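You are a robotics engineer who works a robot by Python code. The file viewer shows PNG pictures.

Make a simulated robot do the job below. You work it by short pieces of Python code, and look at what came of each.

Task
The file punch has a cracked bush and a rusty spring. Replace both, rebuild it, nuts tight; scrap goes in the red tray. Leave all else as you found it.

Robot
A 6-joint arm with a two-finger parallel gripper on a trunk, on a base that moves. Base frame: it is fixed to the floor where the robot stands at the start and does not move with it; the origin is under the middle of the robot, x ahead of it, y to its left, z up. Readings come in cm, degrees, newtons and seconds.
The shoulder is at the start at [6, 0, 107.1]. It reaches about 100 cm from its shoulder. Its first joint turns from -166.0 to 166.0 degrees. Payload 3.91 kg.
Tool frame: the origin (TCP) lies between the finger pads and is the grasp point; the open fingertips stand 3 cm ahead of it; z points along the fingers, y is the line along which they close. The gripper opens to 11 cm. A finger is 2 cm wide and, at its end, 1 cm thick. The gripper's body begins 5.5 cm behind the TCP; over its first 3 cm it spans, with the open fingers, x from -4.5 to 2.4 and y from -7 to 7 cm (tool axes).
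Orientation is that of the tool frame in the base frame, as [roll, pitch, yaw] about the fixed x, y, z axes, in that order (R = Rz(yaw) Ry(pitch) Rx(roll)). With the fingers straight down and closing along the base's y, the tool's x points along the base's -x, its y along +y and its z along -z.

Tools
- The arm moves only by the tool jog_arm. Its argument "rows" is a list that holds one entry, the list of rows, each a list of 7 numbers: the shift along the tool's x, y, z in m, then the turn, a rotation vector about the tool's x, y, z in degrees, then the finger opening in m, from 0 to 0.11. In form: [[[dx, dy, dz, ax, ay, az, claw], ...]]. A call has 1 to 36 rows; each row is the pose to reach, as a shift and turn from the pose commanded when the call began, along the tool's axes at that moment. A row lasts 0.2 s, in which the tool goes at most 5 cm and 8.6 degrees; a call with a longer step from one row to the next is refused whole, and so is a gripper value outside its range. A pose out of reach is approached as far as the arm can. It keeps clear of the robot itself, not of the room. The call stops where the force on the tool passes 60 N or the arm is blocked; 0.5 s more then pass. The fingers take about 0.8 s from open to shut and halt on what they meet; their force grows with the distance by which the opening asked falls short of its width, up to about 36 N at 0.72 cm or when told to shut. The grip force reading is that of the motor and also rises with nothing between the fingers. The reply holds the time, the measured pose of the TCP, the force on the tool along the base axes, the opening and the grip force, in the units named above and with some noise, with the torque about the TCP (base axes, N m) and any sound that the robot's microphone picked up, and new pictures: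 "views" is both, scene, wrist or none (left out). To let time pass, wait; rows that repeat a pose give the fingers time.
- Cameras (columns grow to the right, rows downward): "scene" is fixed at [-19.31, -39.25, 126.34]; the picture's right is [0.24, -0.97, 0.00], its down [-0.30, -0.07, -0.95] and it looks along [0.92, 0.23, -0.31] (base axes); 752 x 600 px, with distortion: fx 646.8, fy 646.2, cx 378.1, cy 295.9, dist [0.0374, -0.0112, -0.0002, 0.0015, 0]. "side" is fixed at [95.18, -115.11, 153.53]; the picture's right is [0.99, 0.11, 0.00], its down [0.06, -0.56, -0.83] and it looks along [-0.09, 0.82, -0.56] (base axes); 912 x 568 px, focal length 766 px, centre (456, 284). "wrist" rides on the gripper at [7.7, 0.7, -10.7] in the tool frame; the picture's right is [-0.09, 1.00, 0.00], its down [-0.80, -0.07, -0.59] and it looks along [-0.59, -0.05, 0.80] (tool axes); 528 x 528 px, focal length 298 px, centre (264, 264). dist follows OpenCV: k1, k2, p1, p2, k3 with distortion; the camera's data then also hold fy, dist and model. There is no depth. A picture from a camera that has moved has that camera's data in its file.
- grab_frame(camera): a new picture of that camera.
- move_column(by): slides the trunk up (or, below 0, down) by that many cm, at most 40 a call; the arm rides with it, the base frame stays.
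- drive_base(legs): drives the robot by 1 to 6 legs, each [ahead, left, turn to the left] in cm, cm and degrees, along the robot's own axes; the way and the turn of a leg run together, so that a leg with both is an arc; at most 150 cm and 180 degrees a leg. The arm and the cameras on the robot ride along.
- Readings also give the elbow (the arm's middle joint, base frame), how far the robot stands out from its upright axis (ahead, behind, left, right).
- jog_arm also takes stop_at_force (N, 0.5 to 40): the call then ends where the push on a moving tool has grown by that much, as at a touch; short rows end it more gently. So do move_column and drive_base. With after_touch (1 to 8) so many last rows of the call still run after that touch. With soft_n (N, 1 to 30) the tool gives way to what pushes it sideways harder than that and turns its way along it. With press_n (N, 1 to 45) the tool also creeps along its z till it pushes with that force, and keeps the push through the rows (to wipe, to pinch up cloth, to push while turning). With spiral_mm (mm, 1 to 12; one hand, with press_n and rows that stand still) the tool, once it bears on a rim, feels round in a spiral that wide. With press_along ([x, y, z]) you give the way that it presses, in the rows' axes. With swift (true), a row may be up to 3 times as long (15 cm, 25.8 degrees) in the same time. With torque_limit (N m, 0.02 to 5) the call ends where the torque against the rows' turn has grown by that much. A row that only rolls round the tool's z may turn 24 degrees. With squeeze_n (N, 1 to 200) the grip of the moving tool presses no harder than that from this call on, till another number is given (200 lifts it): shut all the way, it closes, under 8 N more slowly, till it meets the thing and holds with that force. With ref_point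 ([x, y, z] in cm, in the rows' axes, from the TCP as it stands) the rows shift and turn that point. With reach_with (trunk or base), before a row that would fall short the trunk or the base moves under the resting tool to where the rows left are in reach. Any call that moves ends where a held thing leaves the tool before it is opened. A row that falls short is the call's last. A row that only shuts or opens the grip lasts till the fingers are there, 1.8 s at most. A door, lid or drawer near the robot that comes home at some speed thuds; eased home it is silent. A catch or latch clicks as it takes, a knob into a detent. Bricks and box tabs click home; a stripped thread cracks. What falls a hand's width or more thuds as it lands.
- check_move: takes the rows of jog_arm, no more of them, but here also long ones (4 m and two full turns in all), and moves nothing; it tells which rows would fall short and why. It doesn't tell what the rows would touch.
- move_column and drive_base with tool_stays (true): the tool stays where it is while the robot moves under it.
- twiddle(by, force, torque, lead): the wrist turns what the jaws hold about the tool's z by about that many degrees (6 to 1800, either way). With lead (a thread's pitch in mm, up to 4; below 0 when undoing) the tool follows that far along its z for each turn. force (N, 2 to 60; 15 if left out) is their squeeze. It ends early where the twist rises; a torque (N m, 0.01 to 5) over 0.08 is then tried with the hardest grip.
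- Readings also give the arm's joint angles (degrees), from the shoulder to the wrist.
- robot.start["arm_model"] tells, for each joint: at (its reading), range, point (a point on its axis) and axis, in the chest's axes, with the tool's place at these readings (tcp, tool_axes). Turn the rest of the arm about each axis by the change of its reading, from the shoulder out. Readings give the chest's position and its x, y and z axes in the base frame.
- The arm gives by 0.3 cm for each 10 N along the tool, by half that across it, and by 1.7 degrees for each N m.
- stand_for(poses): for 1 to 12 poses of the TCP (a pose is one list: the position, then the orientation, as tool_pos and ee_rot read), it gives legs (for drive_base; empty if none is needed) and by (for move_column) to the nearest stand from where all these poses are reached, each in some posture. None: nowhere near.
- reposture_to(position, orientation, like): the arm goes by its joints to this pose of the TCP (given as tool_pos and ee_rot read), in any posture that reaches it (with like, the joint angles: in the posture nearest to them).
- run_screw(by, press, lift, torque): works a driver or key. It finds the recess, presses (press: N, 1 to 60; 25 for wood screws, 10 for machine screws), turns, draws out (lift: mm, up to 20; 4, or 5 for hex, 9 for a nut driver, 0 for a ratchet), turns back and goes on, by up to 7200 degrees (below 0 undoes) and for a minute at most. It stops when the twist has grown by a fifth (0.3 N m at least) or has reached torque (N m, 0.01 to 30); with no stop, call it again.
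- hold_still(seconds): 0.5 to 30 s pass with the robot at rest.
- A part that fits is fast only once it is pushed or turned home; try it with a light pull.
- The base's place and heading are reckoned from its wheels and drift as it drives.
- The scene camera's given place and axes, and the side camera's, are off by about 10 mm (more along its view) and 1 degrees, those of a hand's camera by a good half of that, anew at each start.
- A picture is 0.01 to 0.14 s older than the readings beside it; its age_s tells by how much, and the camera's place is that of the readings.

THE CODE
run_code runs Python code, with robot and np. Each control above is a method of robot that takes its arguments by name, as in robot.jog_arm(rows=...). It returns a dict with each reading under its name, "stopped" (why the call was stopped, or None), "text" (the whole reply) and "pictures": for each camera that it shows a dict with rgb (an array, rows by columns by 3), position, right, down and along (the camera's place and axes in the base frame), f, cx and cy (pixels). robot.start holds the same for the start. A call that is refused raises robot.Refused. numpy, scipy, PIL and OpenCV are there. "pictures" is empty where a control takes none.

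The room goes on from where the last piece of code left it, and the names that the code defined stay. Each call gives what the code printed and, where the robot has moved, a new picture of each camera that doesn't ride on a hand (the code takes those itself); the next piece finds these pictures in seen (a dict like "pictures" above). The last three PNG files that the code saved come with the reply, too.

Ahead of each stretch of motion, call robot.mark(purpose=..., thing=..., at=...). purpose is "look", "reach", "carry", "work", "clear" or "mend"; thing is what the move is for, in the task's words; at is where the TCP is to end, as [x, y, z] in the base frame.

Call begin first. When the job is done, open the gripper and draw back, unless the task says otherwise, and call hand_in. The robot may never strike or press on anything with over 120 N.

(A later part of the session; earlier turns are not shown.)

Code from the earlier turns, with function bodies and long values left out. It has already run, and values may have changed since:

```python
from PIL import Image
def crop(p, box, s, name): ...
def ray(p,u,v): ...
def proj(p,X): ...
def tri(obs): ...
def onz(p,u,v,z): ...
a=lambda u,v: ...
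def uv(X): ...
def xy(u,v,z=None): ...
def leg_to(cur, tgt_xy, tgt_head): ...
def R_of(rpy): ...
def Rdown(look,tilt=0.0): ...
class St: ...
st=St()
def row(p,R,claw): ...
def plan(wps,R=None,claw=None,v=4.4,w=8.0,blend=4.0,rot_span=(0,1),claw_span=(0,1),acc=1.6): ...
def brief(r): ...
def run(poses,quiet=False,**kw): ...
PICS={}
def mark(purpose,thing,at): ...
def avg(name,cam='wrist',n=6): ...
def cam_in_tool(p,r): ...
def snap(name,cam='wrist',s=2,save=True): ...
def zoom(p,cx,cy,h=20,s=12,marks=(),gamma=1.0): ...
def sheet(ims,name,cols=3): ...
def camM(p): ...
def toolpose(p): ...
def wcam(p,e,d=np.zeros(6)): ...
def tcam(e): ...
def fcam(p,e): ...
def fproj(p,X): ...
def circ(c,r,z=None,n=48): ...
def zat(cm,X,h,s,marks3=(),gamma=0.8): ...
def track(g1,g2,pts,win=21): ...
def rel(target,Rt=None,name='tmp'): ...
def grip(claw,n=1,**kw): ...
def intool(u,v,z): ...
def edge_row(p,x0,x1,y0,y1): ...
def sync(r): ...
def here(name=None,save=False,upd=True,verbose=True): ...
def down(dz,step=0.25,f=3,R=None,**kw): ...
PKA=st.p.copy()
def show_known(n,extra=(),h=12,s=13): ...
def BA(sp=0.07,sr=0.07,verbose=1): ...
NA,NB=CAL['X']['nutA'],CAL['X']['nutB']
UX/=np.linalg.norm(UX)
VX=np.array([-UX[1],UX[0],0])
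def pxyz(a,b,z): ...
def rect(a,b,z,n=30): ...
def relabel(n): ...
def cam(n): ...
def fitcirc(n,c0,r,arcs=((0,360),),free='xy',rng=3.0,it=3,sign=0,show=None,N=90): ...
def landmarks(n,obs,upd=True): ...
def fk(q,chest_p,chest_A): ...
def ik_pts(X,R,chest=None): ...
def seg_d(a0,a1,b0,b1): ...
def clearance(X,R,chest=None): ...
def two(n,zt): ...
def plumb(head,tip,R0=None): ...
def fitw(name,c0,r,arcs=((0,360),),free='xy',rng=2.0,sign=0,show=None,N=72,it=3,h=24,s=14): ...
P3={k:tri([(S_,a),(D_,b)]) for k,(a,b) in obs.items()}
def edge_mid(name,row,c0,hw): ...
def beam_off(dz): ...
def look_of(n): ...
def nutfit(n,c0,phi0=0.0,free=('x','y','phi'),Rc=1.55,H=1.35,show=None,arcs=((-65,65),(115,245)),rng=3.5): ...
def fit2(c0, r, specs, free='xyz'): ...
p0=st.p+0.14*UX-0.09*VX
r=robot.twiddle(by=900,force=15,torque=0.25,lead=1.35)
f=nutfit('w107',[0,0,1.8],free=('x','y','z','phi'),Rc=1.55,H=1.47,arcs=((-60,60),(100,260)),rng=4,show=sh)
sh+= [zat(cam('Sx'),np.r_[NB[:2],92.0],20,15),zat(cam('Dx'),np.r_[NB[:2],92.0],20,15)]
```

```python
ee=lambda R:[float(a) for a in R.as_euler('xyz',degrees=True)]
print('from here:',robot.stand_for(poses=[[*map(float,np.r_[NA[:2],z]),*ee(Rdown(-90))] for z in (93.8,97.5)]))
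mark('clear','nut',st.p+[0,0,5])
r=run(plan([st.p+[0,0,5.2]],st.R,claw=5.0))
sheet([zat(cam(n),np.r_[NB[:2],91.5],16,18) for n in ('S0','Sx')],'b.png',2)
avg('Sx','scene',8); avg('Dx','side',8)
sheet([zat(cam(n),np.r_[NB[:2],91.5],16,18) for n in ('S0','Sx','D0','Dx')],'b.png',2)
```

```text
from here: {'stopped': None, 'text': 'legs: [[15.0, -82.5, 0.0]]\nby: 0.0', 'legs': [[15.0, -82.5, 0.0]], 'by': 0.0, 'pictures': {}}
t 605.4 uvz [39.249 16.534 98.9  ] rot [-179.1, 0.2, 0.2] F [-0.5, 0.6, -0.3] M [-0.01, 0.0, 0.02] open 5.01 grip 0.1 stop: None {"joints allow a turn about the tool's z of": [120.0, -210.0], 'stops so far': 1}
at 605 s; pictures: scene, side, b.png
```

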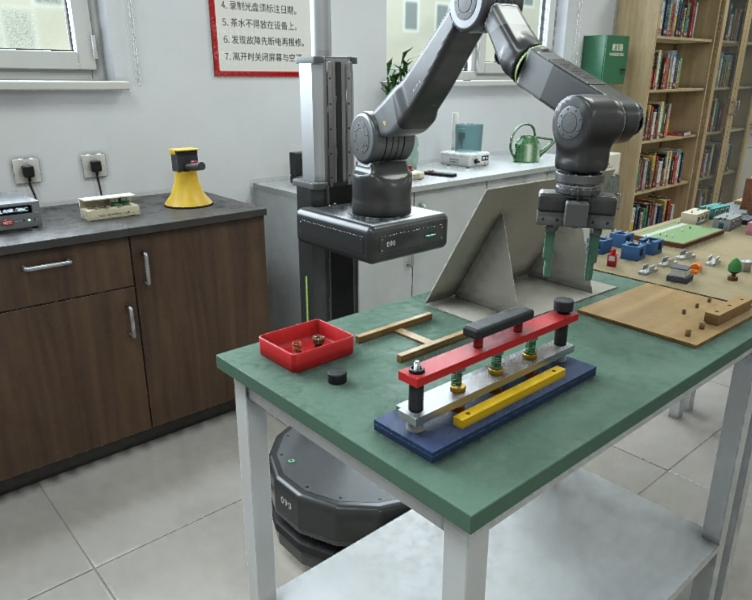

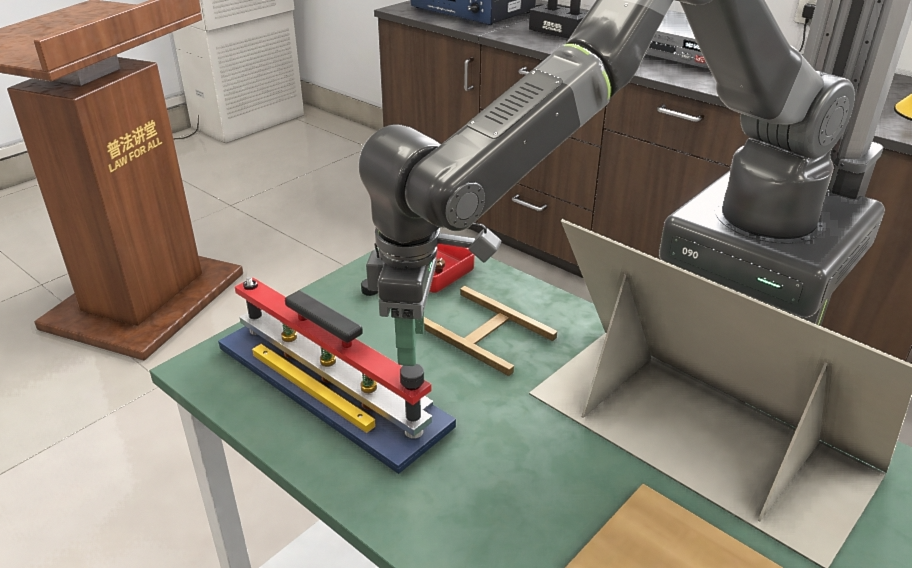

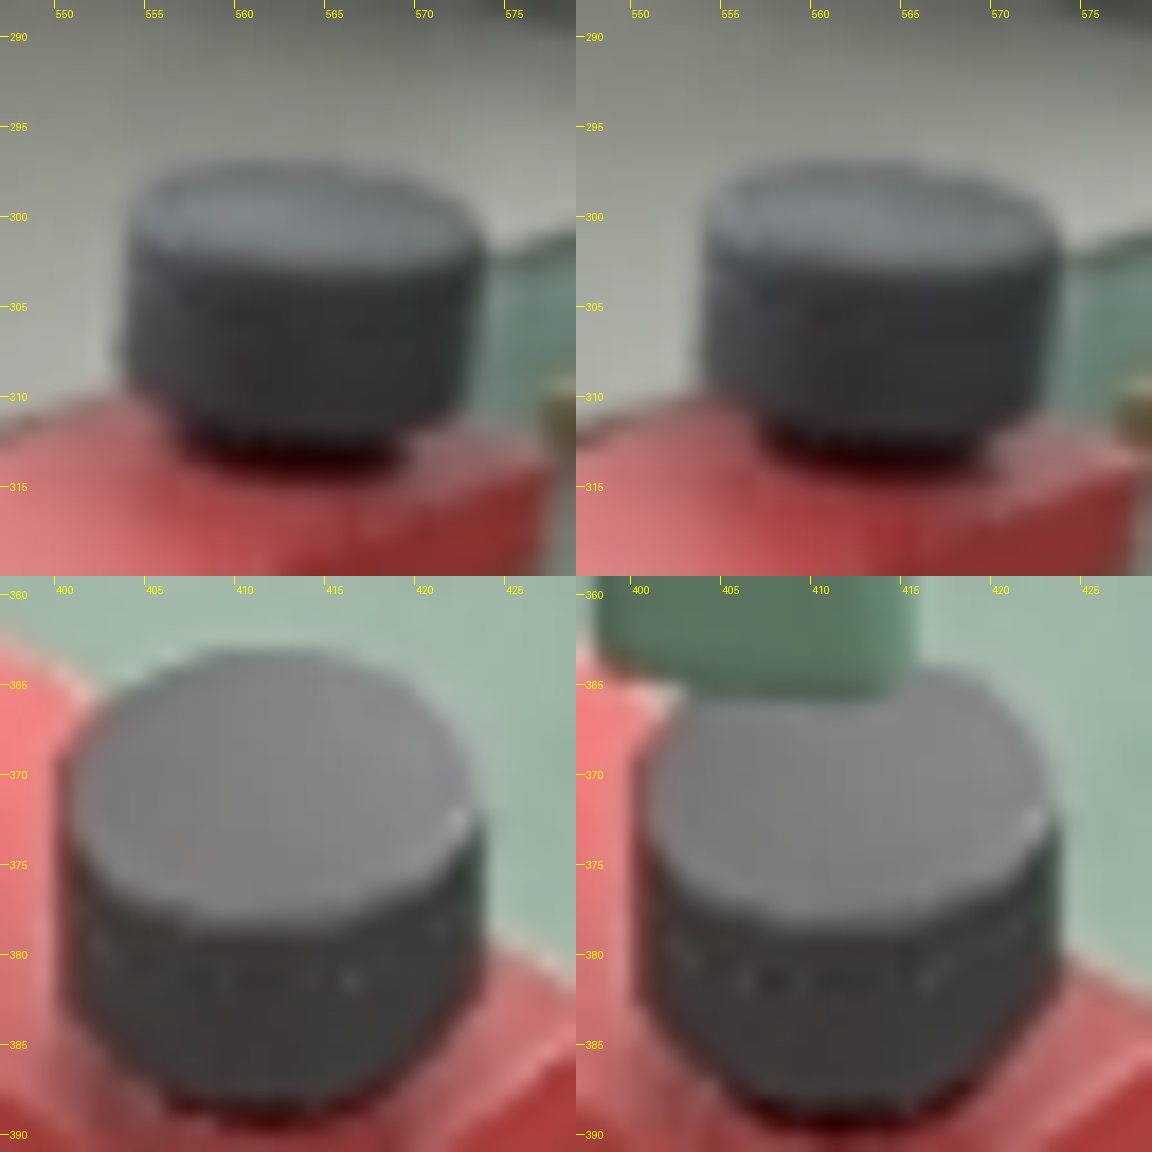

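```python
ch=np.array(st.last['chest position']); right=np.array([np.cos(np.radians(-124-90)),np.sin(np.radians(-124-90)),0])
for s_ in (0,6.5,7.5):
    c=ch+right*s_; out=[]
    for z in (93.8,96.2,98.2):
        P_,Ax,err,q=ik_pts(np.r_[NA[:2],z],Rdown(-90),c); out.append((round(float(err),2),np.round(q,0).tolist()))
    print(s_,uv(c).round(1),out)
```

```text
0 [ 56.4  86.3 112.1] [(2.54, [34.0, 87.0, 2.0]), (2.64, [34.0, 86.0, 2.0]), (2.78, [34.0, 84.0, 2.0])]
6.5 [ 49.9  86.2 112.1] [(0.0, [30.0, 83.0, 12.0]), (0.0, [30.0, 81.0, 12.0]), (0.0, [30.0, 80.0, 11.0])]
7.5 [ 48.9  86.2 112.1] [(0.0, [29.0, 81.0, 16.0]), (0.0, [29.0, 80.0, 15.0]), (0.0, [29.0, 79.0, 14.0])]
at 605 s; pictures: none, as the robot has not moved
```

```python
mark('reach','nut',np.r_[PKA[:2],83.15])
r=robot.drive_base(legs=[[0,-8,0]]); sync(r); brief(r); print(r['robot x, y, heading'],uv(r['chest position']))
here('w108'); avg('w108',n=4)
Image.fromarray(PICS['w108']['rgb']).resize((1056,1056),Image.LANCZOS).save('a.png')
```

```text
t 606.8 uvz [31.202 16.404 98.93 ] rot [-179.1, 0.2, 0.2] F [0.3, -0.4, 0.1] M [0.0, -0.01, -0.01] open 5.01 grip 0.0 stop: None {'stops so far': 1}
[130.09, 8.23, -124.0] [ 48.43  86.21 112.08]
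pic [31.424 16.382 99.078] read [31.202 16.404 98.93 ] cmd [31.202 16.404 98.93 ] rot err [ 0.032  0.053 -0.061]
at 607 s; pictures: scene, side, a.png
```

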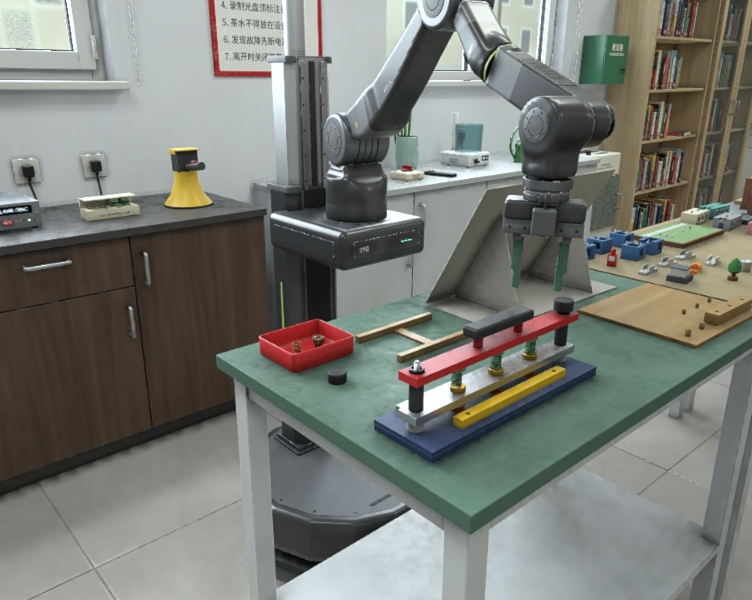

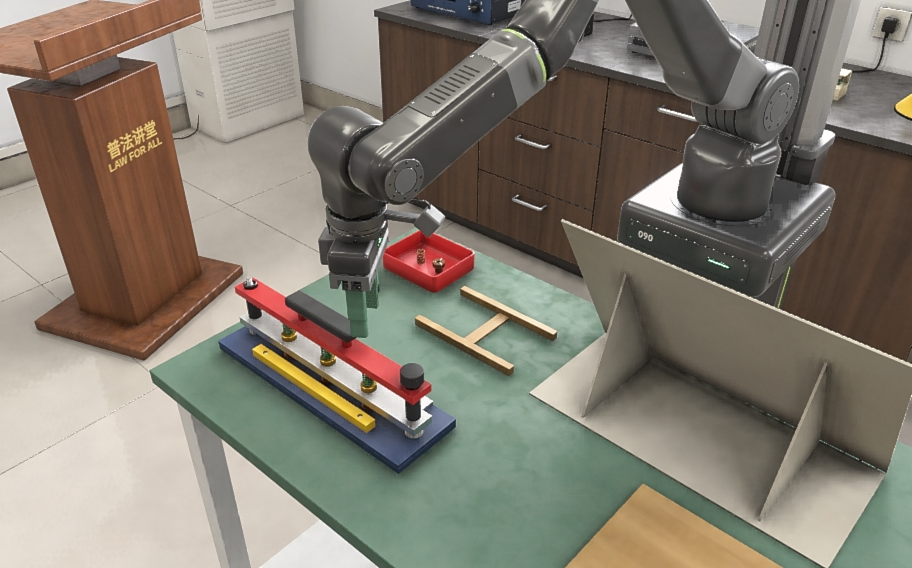

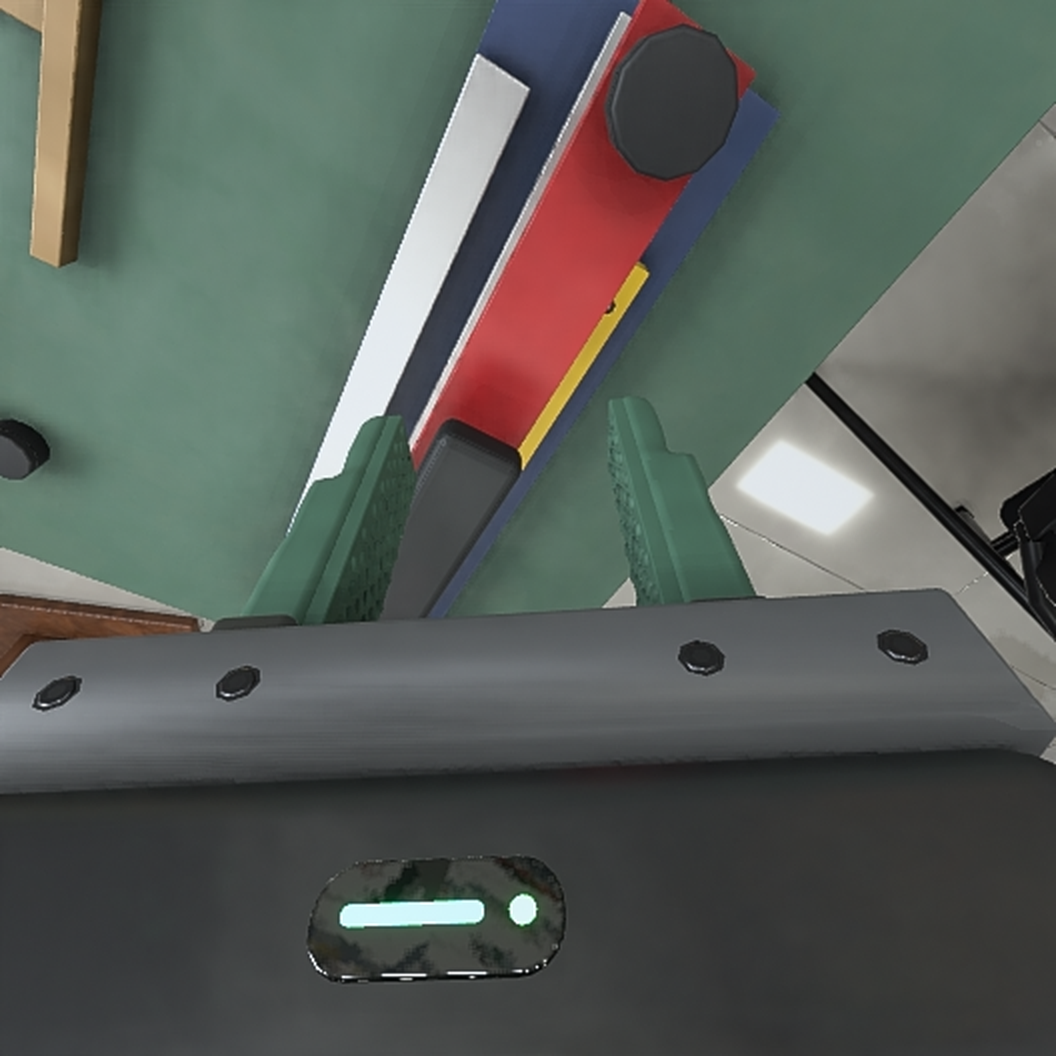

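```python
X=onz(cam('w108'),336.7,52.8,92.06); drift=np.r_[(X-NB)[:2],0]; print('nut B seen at',uv(X),'drift',uv(X)[:2]-uv(NB)[:2])
RN=Rdown(-90+0.2+1.35)
G=np.array(PKA)+0.07*UX+(drift*0.7 if np.linalg.norm(drift)<0.8 else 0); G[2]=83.4
poses=plan([np.r_[G[:2],96.0],G],RN,claw=5.2,blend=[7],rot_span=(0.05,0.8))
print([tuple(map(float,uv(q[0]).round(1))) for q in poses],robot.check_move(rows=[[row(*q) for q in poses]])['text'][:200])
```

```text
nut B seen at [39.359 16.504 92.06 ] drift [ 0.142 -0.113]
[(30.7, 16.9, 98.9), (29.1, 18.3, 98.7), (26.6, 20.6, 98.3), (23.7, 23.3, 98.0), (20.8, 25.9, 97.6), (17.9, 28.6, 97.2), (15.0, 31.2, 96.8), (12.2, 33.8, 96.0), (9.9, 35.8, 93.6), (9.1, 36.5, 89.8), (9.1, 36.5, 86.3), (9.1, 36.5, 84.2), (9.1, 36.5, 83.4)] every row is in reach
at 607 s; pictures: scene, side
```

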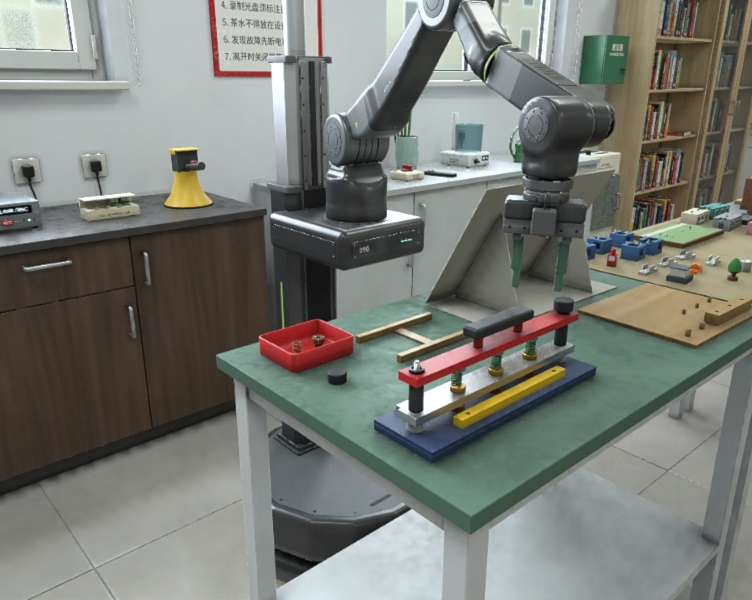

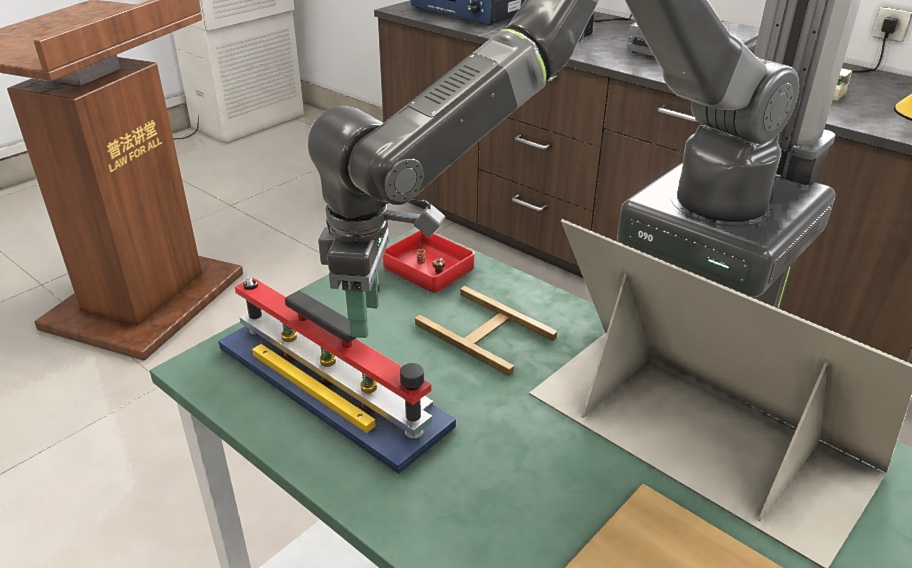

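```python
poses=plan([xy(22,24.5,99.6),np.r_[G[:2],95.0],G],RN,claw=5.2,blend=[6,6],rot_span=(0.05,0.8))
r=run(poses)
here('w109'); avg('w109',n=4); sh=[]
f=nutfit('w109',[0,0,st.p[2]-81.5],free=('x','y','z','phi'),Rc=1.55,H=1.47,arcs=((-65,65),(95,265)),rng=7,show=sh); print(f)
avg('Sx','scene',8); avg('Dx','side',8)
sh+= [zat(cam('Sx'),np.r_[NA[:2],91.2],14,22),zat(cam('Dx'),np.r_[NA[:2],91.2],14,22)]
sheet(sh,'a.png',3)
```

```text
t 610.7 uvz [ 9.164 36.642 83.28 ] rot [179.9, 0.0, 57.3] F [-0.2, -0.3, 0.6] M [0.01, -0.03, -0.01] open 5.2 grip 0.0 stop: None {"joints allow a turn about the tool's z of": [210.0, -130.0], 'stops so far': 1}
pic [ 9.247 36.77  83.312] read [ 9.164 36.642 83.28 ] cmd [ 9.121 36.539 83.4  ] rot err [-0.071 -0.18   0.371]
({'x': -0.067, 'y': -0.176, 'z': 1.839, 'phi': 0.437, 'Rc': 1.55, 'H': 1.47}, 0.11)
at 611 s; pictures: scene, side, a.png
```

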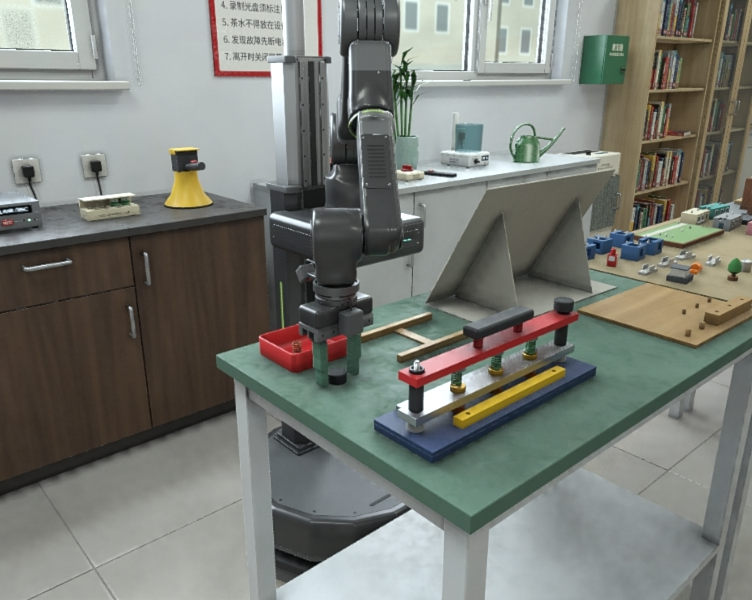

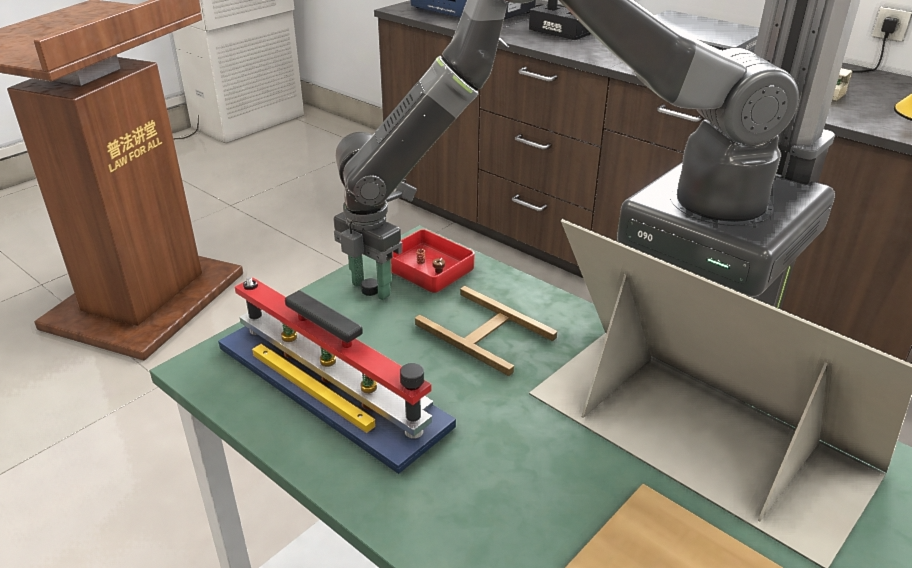

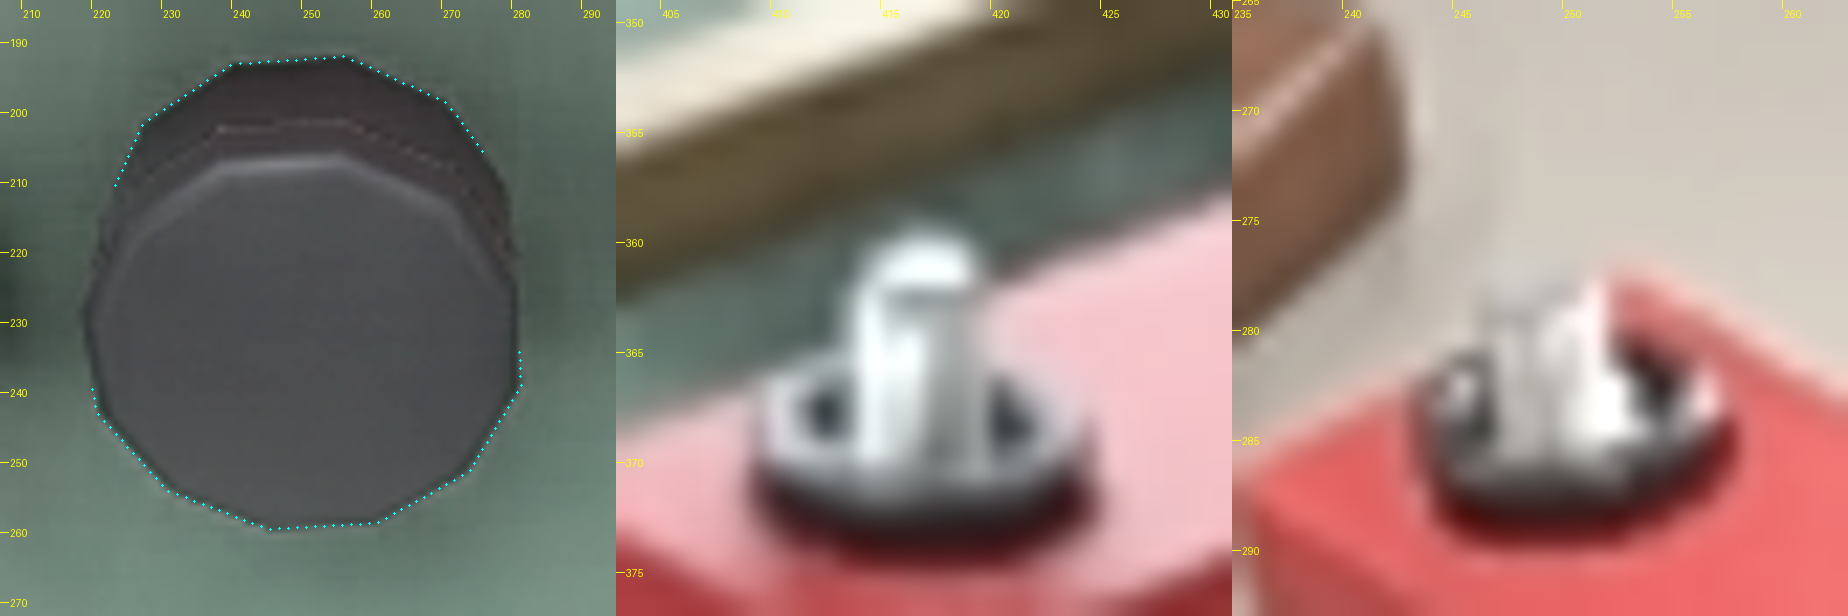

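```python
G=st.p+st.R.apply([0.0,-0.17,0.2])
r=run([(G,st.R,4.0),(G,st.R,0)],squeeze_n=20)
here('w110'); avg('w110',n=4)
f=nutfit('w110',[0,0,1.65],free=('x','y','z','phi'),Rc=1.55,H=1.47,arcs=((-60,60),(120,240)),rng=5); print(f)
STA,e=tri([(cam('Sx'),(416.7,360.7)),(cam('Dx'),(248.7,277.7))]); print('stud A top',uv(STA),e)
assert abs(f[0]['x']+0.07)<0.15 and r['opening']>2.8
RT=st.R
T=np.r_[0.5*(STA[:2]+NA[:2])+0.5*drift[:2],96.2]
poses=plan([np.r_[st.p[:2],98.0],np.r_[T[:2],98.0],T],RT,blend=[8,1.7],v=3.8)
print([tuple(map(float,uv(q[0]).round(1))) for q in poses]); cm_=robot.check_move(rows=[[row(*q) for q in poses]])['text']; print(cm_[:300])
assert 'every row' in cm_
mark('carry','nut',np.r_[T[:2],94.5])
r=run(poses)
here('w111'); avg('w111',n=4); avg('Sx','scene',8); avg('Dx','side',8); sh=[]
f=nutfit('w111',[0,0,1.65],free=('x','y','z','phi'),Rc=1.55,H=1.47,arcs=((-60,60),(120,240)),rng=3); print(f)
print('beam hole',fitcirc('w111',[-0.1,0,st.p[2]-90.05],1.03,arcs=((-60,60),),free='xy',rng=3,sign=1,show=sh))
sh+= [zoom(PICS['w111'],255,195,20,17,gamma=0.7),zat(cam('Sx'),np.r_[NA[:2],92.5],20,17),zat(cam('Dx'),np.r_[NA[:2],92.5],20,17)]
sheet(sh,'a.png',2)
```

```text
t 612.5 uvz [ 8.98 36.54 83.12] rot [179.9, -0.1, 56.8] F [0.3, -0.8, 0.2] M [0.0, -0.04, -0.01] open 3.0 grip 17.7 stop: None {"joints allow a turn about the tool's z of": [210.0, -130.0], 'stops so far': 1}
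pic [ 9.154 36.666 83.323] read [ 8.98 36.54 83.12] cmd [ 8.98  36.59  83.165] rot err [-0.118 -0.208 -0.235]
({'x': 0.039, 'y': -0.002, 'z': 1.722, 'phi': -0.435, 'Rc': 1.55, 'H': 1.47}, 0.11)
stud A top [ 6.286 16.018 91.521] [0.03, 0.03]
[(9.0, 36.6, 83.9), (9.0, 36.6, 86.1), (9.0, 36.6, 89.4), (9.0, 36.2, 93.0), (8.7, 34.6, 96.0), (8.3, 31.5, 97.7), (7.9, 28.0, 98.0), (7.4, 24.5, 98.0), (7.0, 21.0, 98.0), (6.6, 17.7, 98.0), (6.4, 16.0, 97.0), (6.3, 16.0, 96.2)]
every row is in reach
t 615.1 uvz [ 6.468 16.008 96.27 ] rot [179.8, -0.1, 56.9] F [0.7, 0.5, -0.2] M [0.01, 0.03, 0.0] open 3.0 grip 18.0 stop: None {"joints allow a turn about the tool's z of": [200.0, -140.0], 'stops so far': 1}
pic [ 6.537 16.036 96.253] read [ 6.468 16.008 96.27 ] cmd [ 6.34  15.962 96.2  ] rot err [-0.013 -0.177 -0.235]
({'x': 0.036, 'y': -0.004, 'z': 1.732, 'phi': -0.461, 'Rc': 1.55, 'H': 1.47}, 0.2)
beam hole (array([-0.159,  0.059,  6.162]), 1.03, 0.3678989119584384)
at 615 s; pictures: scene, side, a.png
```

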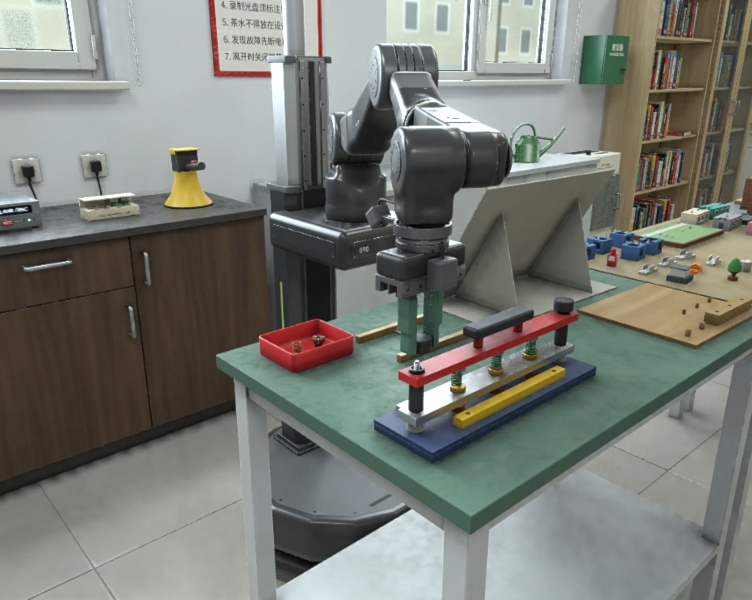

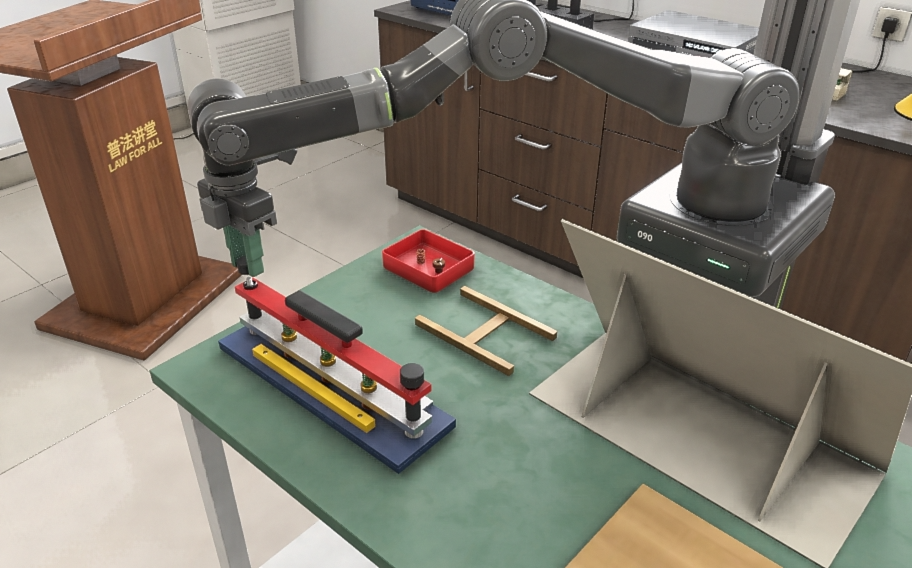

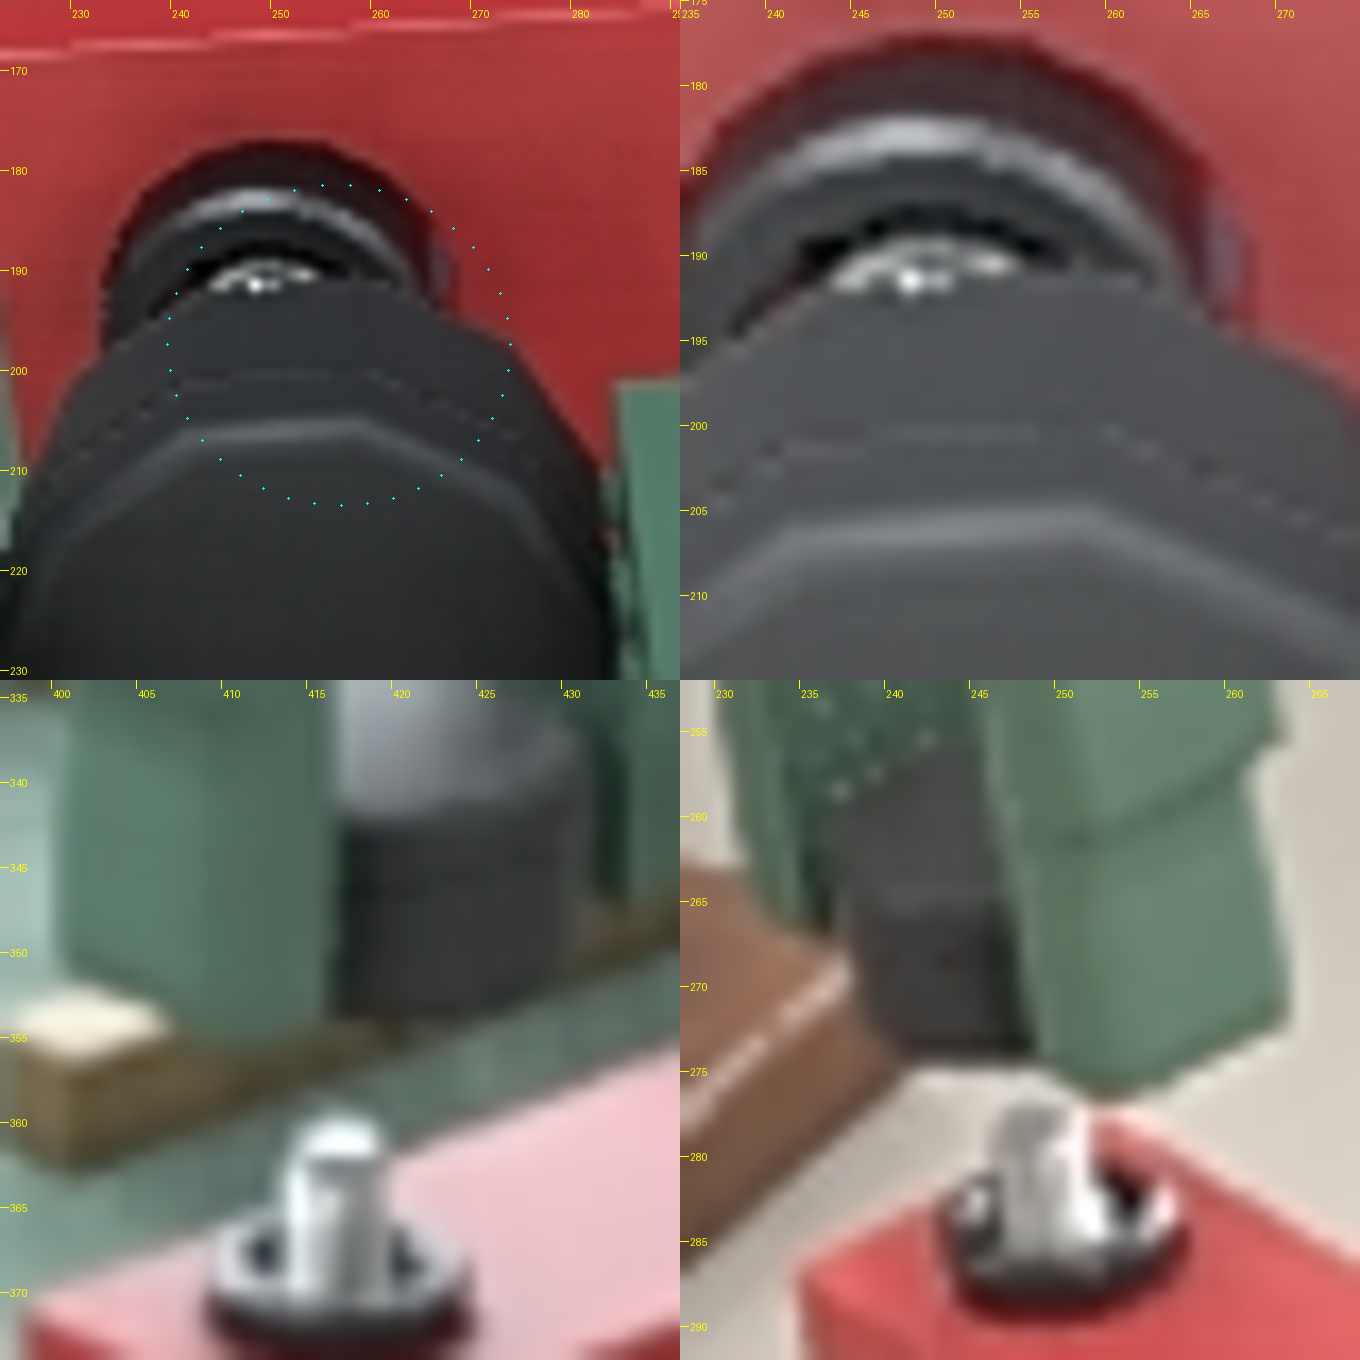

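```python
sh=[]
print('beam hole',fitcirc('w111',[0.15,-0.3,96.25-90.05],1.03,arcs=((-80,80),),free='xy',rng=1.5,sign=1,show=sh))
print('sleeve top',fitcirc('w111',[0.1,-0.38,96.25-90.48],0.92,arcs=((-55,55),),free='xy',rng=1.2,sign=-1,show=sh))
print('stud',intool(249.3,189,96.25-90.45))
c,ims=fit2(np.r_[st.p[:2],93.05],1.53,[('Sx',(-5,75)),('Dx',(-88,0))]); print('nut bottom',uv(c),'stud',uv(STA),'sleeve',uv(P3['axA']))
sheet(sh+ims,'a.png',2)
```

```text
beam hole (array([ 0.131, -0.28 ,  6.2  ]), 1.03, 0.11836471278398639)
sleeve top (array([ 0.114, -0.327,  5.77 ]), 0.92, 0.09358934857187728)
stud [ 0.598 -0.304  5.8  ]
nut bottom [ 5.831 16.568 92.481] stud [ 6.286 16.018 91.521] sleeve [ 6.288 16.007]
at 615 s; pictures: a.png
```

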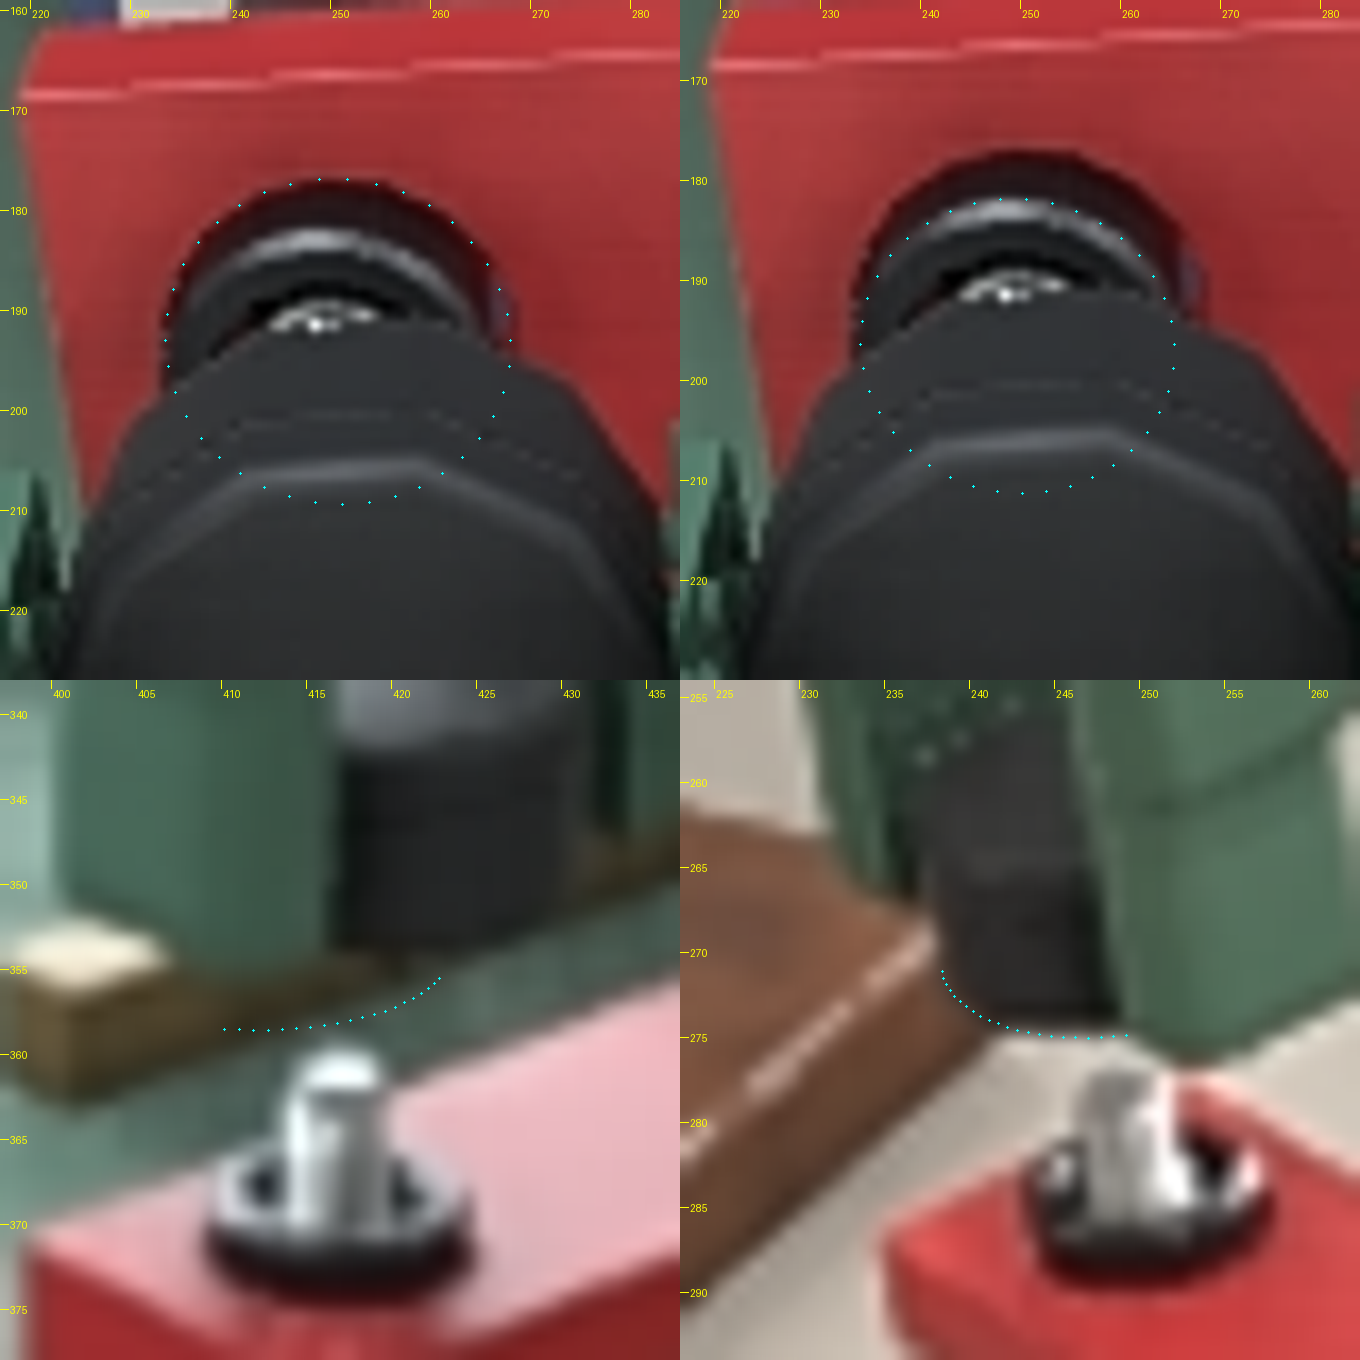

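```python
d=st.R.apply([0.07,-0.31,0]); d[2]=0; p0=st.p+d
r=run([(st.p+d*0.6-[0,0,0.35],st.R,0),(p0-[0,0,0.75],st.R,0),(p0-[0,0,1.05],st.R,0)],stop_at_force=3)
here('w112'); avg('w112',n=4); sh=[]
zt=r['tool_pos'][2]*0.5+toolpose(PICS['w112'])[0][2]*0.5; print(zt)
print('beam hole',fitcirc('w112',[0.04,0.04,zt-90.05],1.03,arcs=((-45,45),),free='xy',rng=2.5,sign=1,show=sh))
print('sleeve top',fitcirc('w112',[0.04,0,zt-90.48],0.92,arcs=((-25,25),),free='xy',rng=1.5,sign=-1,show=sh))
sheet(sh,'a.png',2)
```

```text
t 616.2 uvz [ 6.016 15.976 95.13 ] rot [179.8, 0.0, 56.9] F [-0.6, -0.2, 0.5] M [0.01, 0.01, -0.01] open 3.0 grip 18.1 stop: None {"joints allow a turn about the tool's z of": [200.0, -140.0], 'stops so far': 1}
pic [ 6.088 15.978 95.273] read [ 6.016 15.976 95.13 ] cmd [ 6.061 16.035 95.162] rot err [ 0.003 -0.001 -0.242]
95.20159278193944
beam hole (array([0.157, 0.216, 5.152]), 1.03, 0.07633247096644707)
sleeve top (array([0.143, 0.148, 4.722]), 0.92, 0.05023448260536358)
at 616 s; pictures: scene, side, a.png
```

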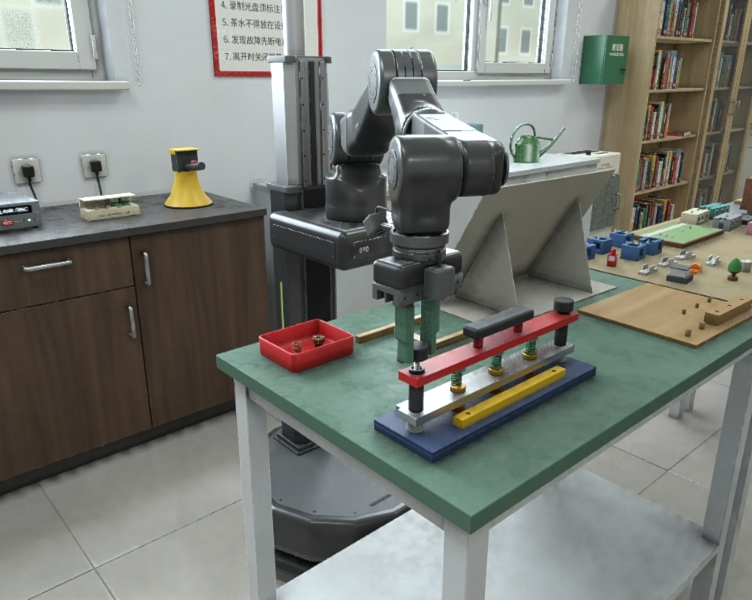

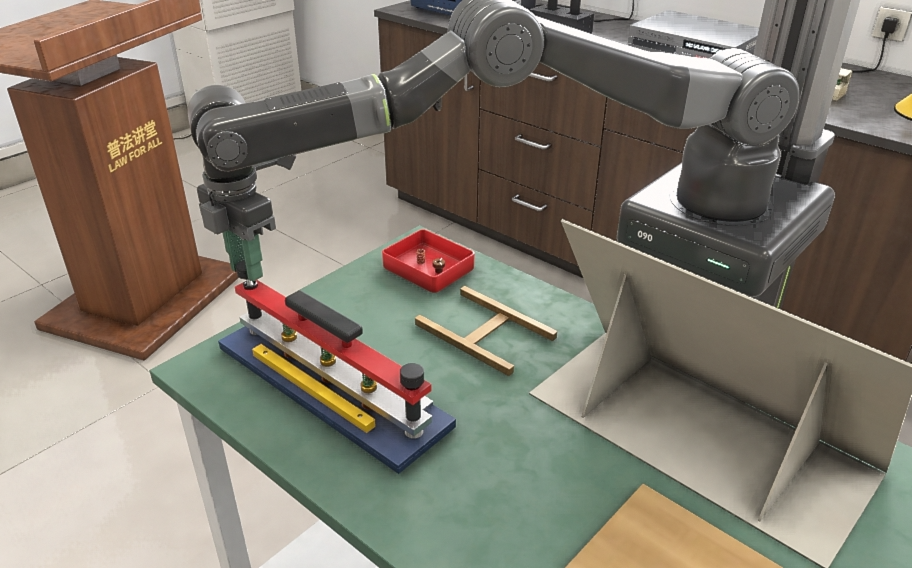

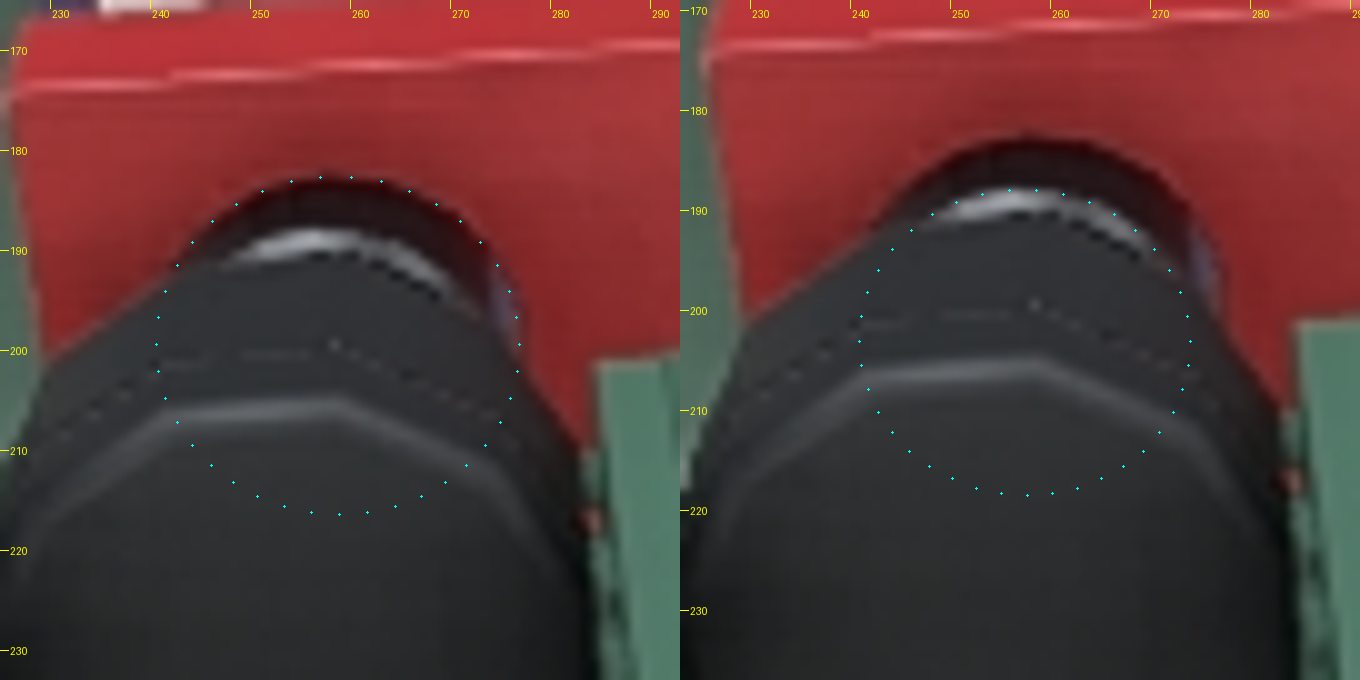

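```python
d=st.R.apply([0.09,0.14,0]); d[2]=0; p0=st.p+d
r=run([(p0-[0,0,dz],st.R,0) for dz in np.arange(0.08,1.3,0.12)],stop_at_force=3)
here('w113'); avg('w113',n=4); avg('Sx','scene',8); avg('Dx','side',8); sh=[]
zt=r['tool_pos'][2]*0.5+toolpose(PICS['w113'])[0][2]*0.5; print(zt)
f=nutfit('w113',[0,0,1.72],free=('x','y','z','phi'),Rc=1.55,H=1.47,arcs=((-60,60),(120,240)),rng=3); print(f,'nut top',zt-f[0]['z'])
print('beam hole',fitcirc('w113',[0.05,0.05,zt-90.05],1.03,arcs=((-30,30),),free='xy',rng=2.5,sign=1,show=sh))
sh+= [zat(cam('Sx'),np.r_[NA[:2],92.0],20,17),zat(cam('Dx'),np.r_[NA[:2],92.0],20,17)]
sheet(sh,'a.png',2)
```

```text
t 618.6 uvz [ 6.111 15.944 94.23 ] rot [179.9, 0.0, 56.9] F [-2.1, -1.0, -1.9] M [-0.03, 0.09, 0.01] open 3.0 grip 17.9 stop: stopped in row 9: the force on the tool changed by as much as was asked; the commanded pose now lies on the row's line, as far along as the tool got {"joints allow a turn about the tool's z of": [200.0, -140.0], 'stops so far': 1, 'stopped in row 9': "the force on the tool changed by as much as was asked; the commanded pose now lies on the row's line, as far along as the tool got"}
pic [ 6.178 16.004 94.354] read [ 6.111 15.944 94.23 ] cmd [ 6.111 15.944 94.23 ] rot err [ 0.026 -0.024 -0.092]
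94.29196944897959
({'x': 0.053, 'y': -0.002, 'z': 1.706, 'phi': -0.473, 'Rc': 1.55, 'H': 1.47}, 0.21) nut top 92.58596944897958
beam hole (array([0.182, 0.078, 4.242]), 1.03, 0.09492788033208374)
at 619 s; pictures: scene, side, a.png
```

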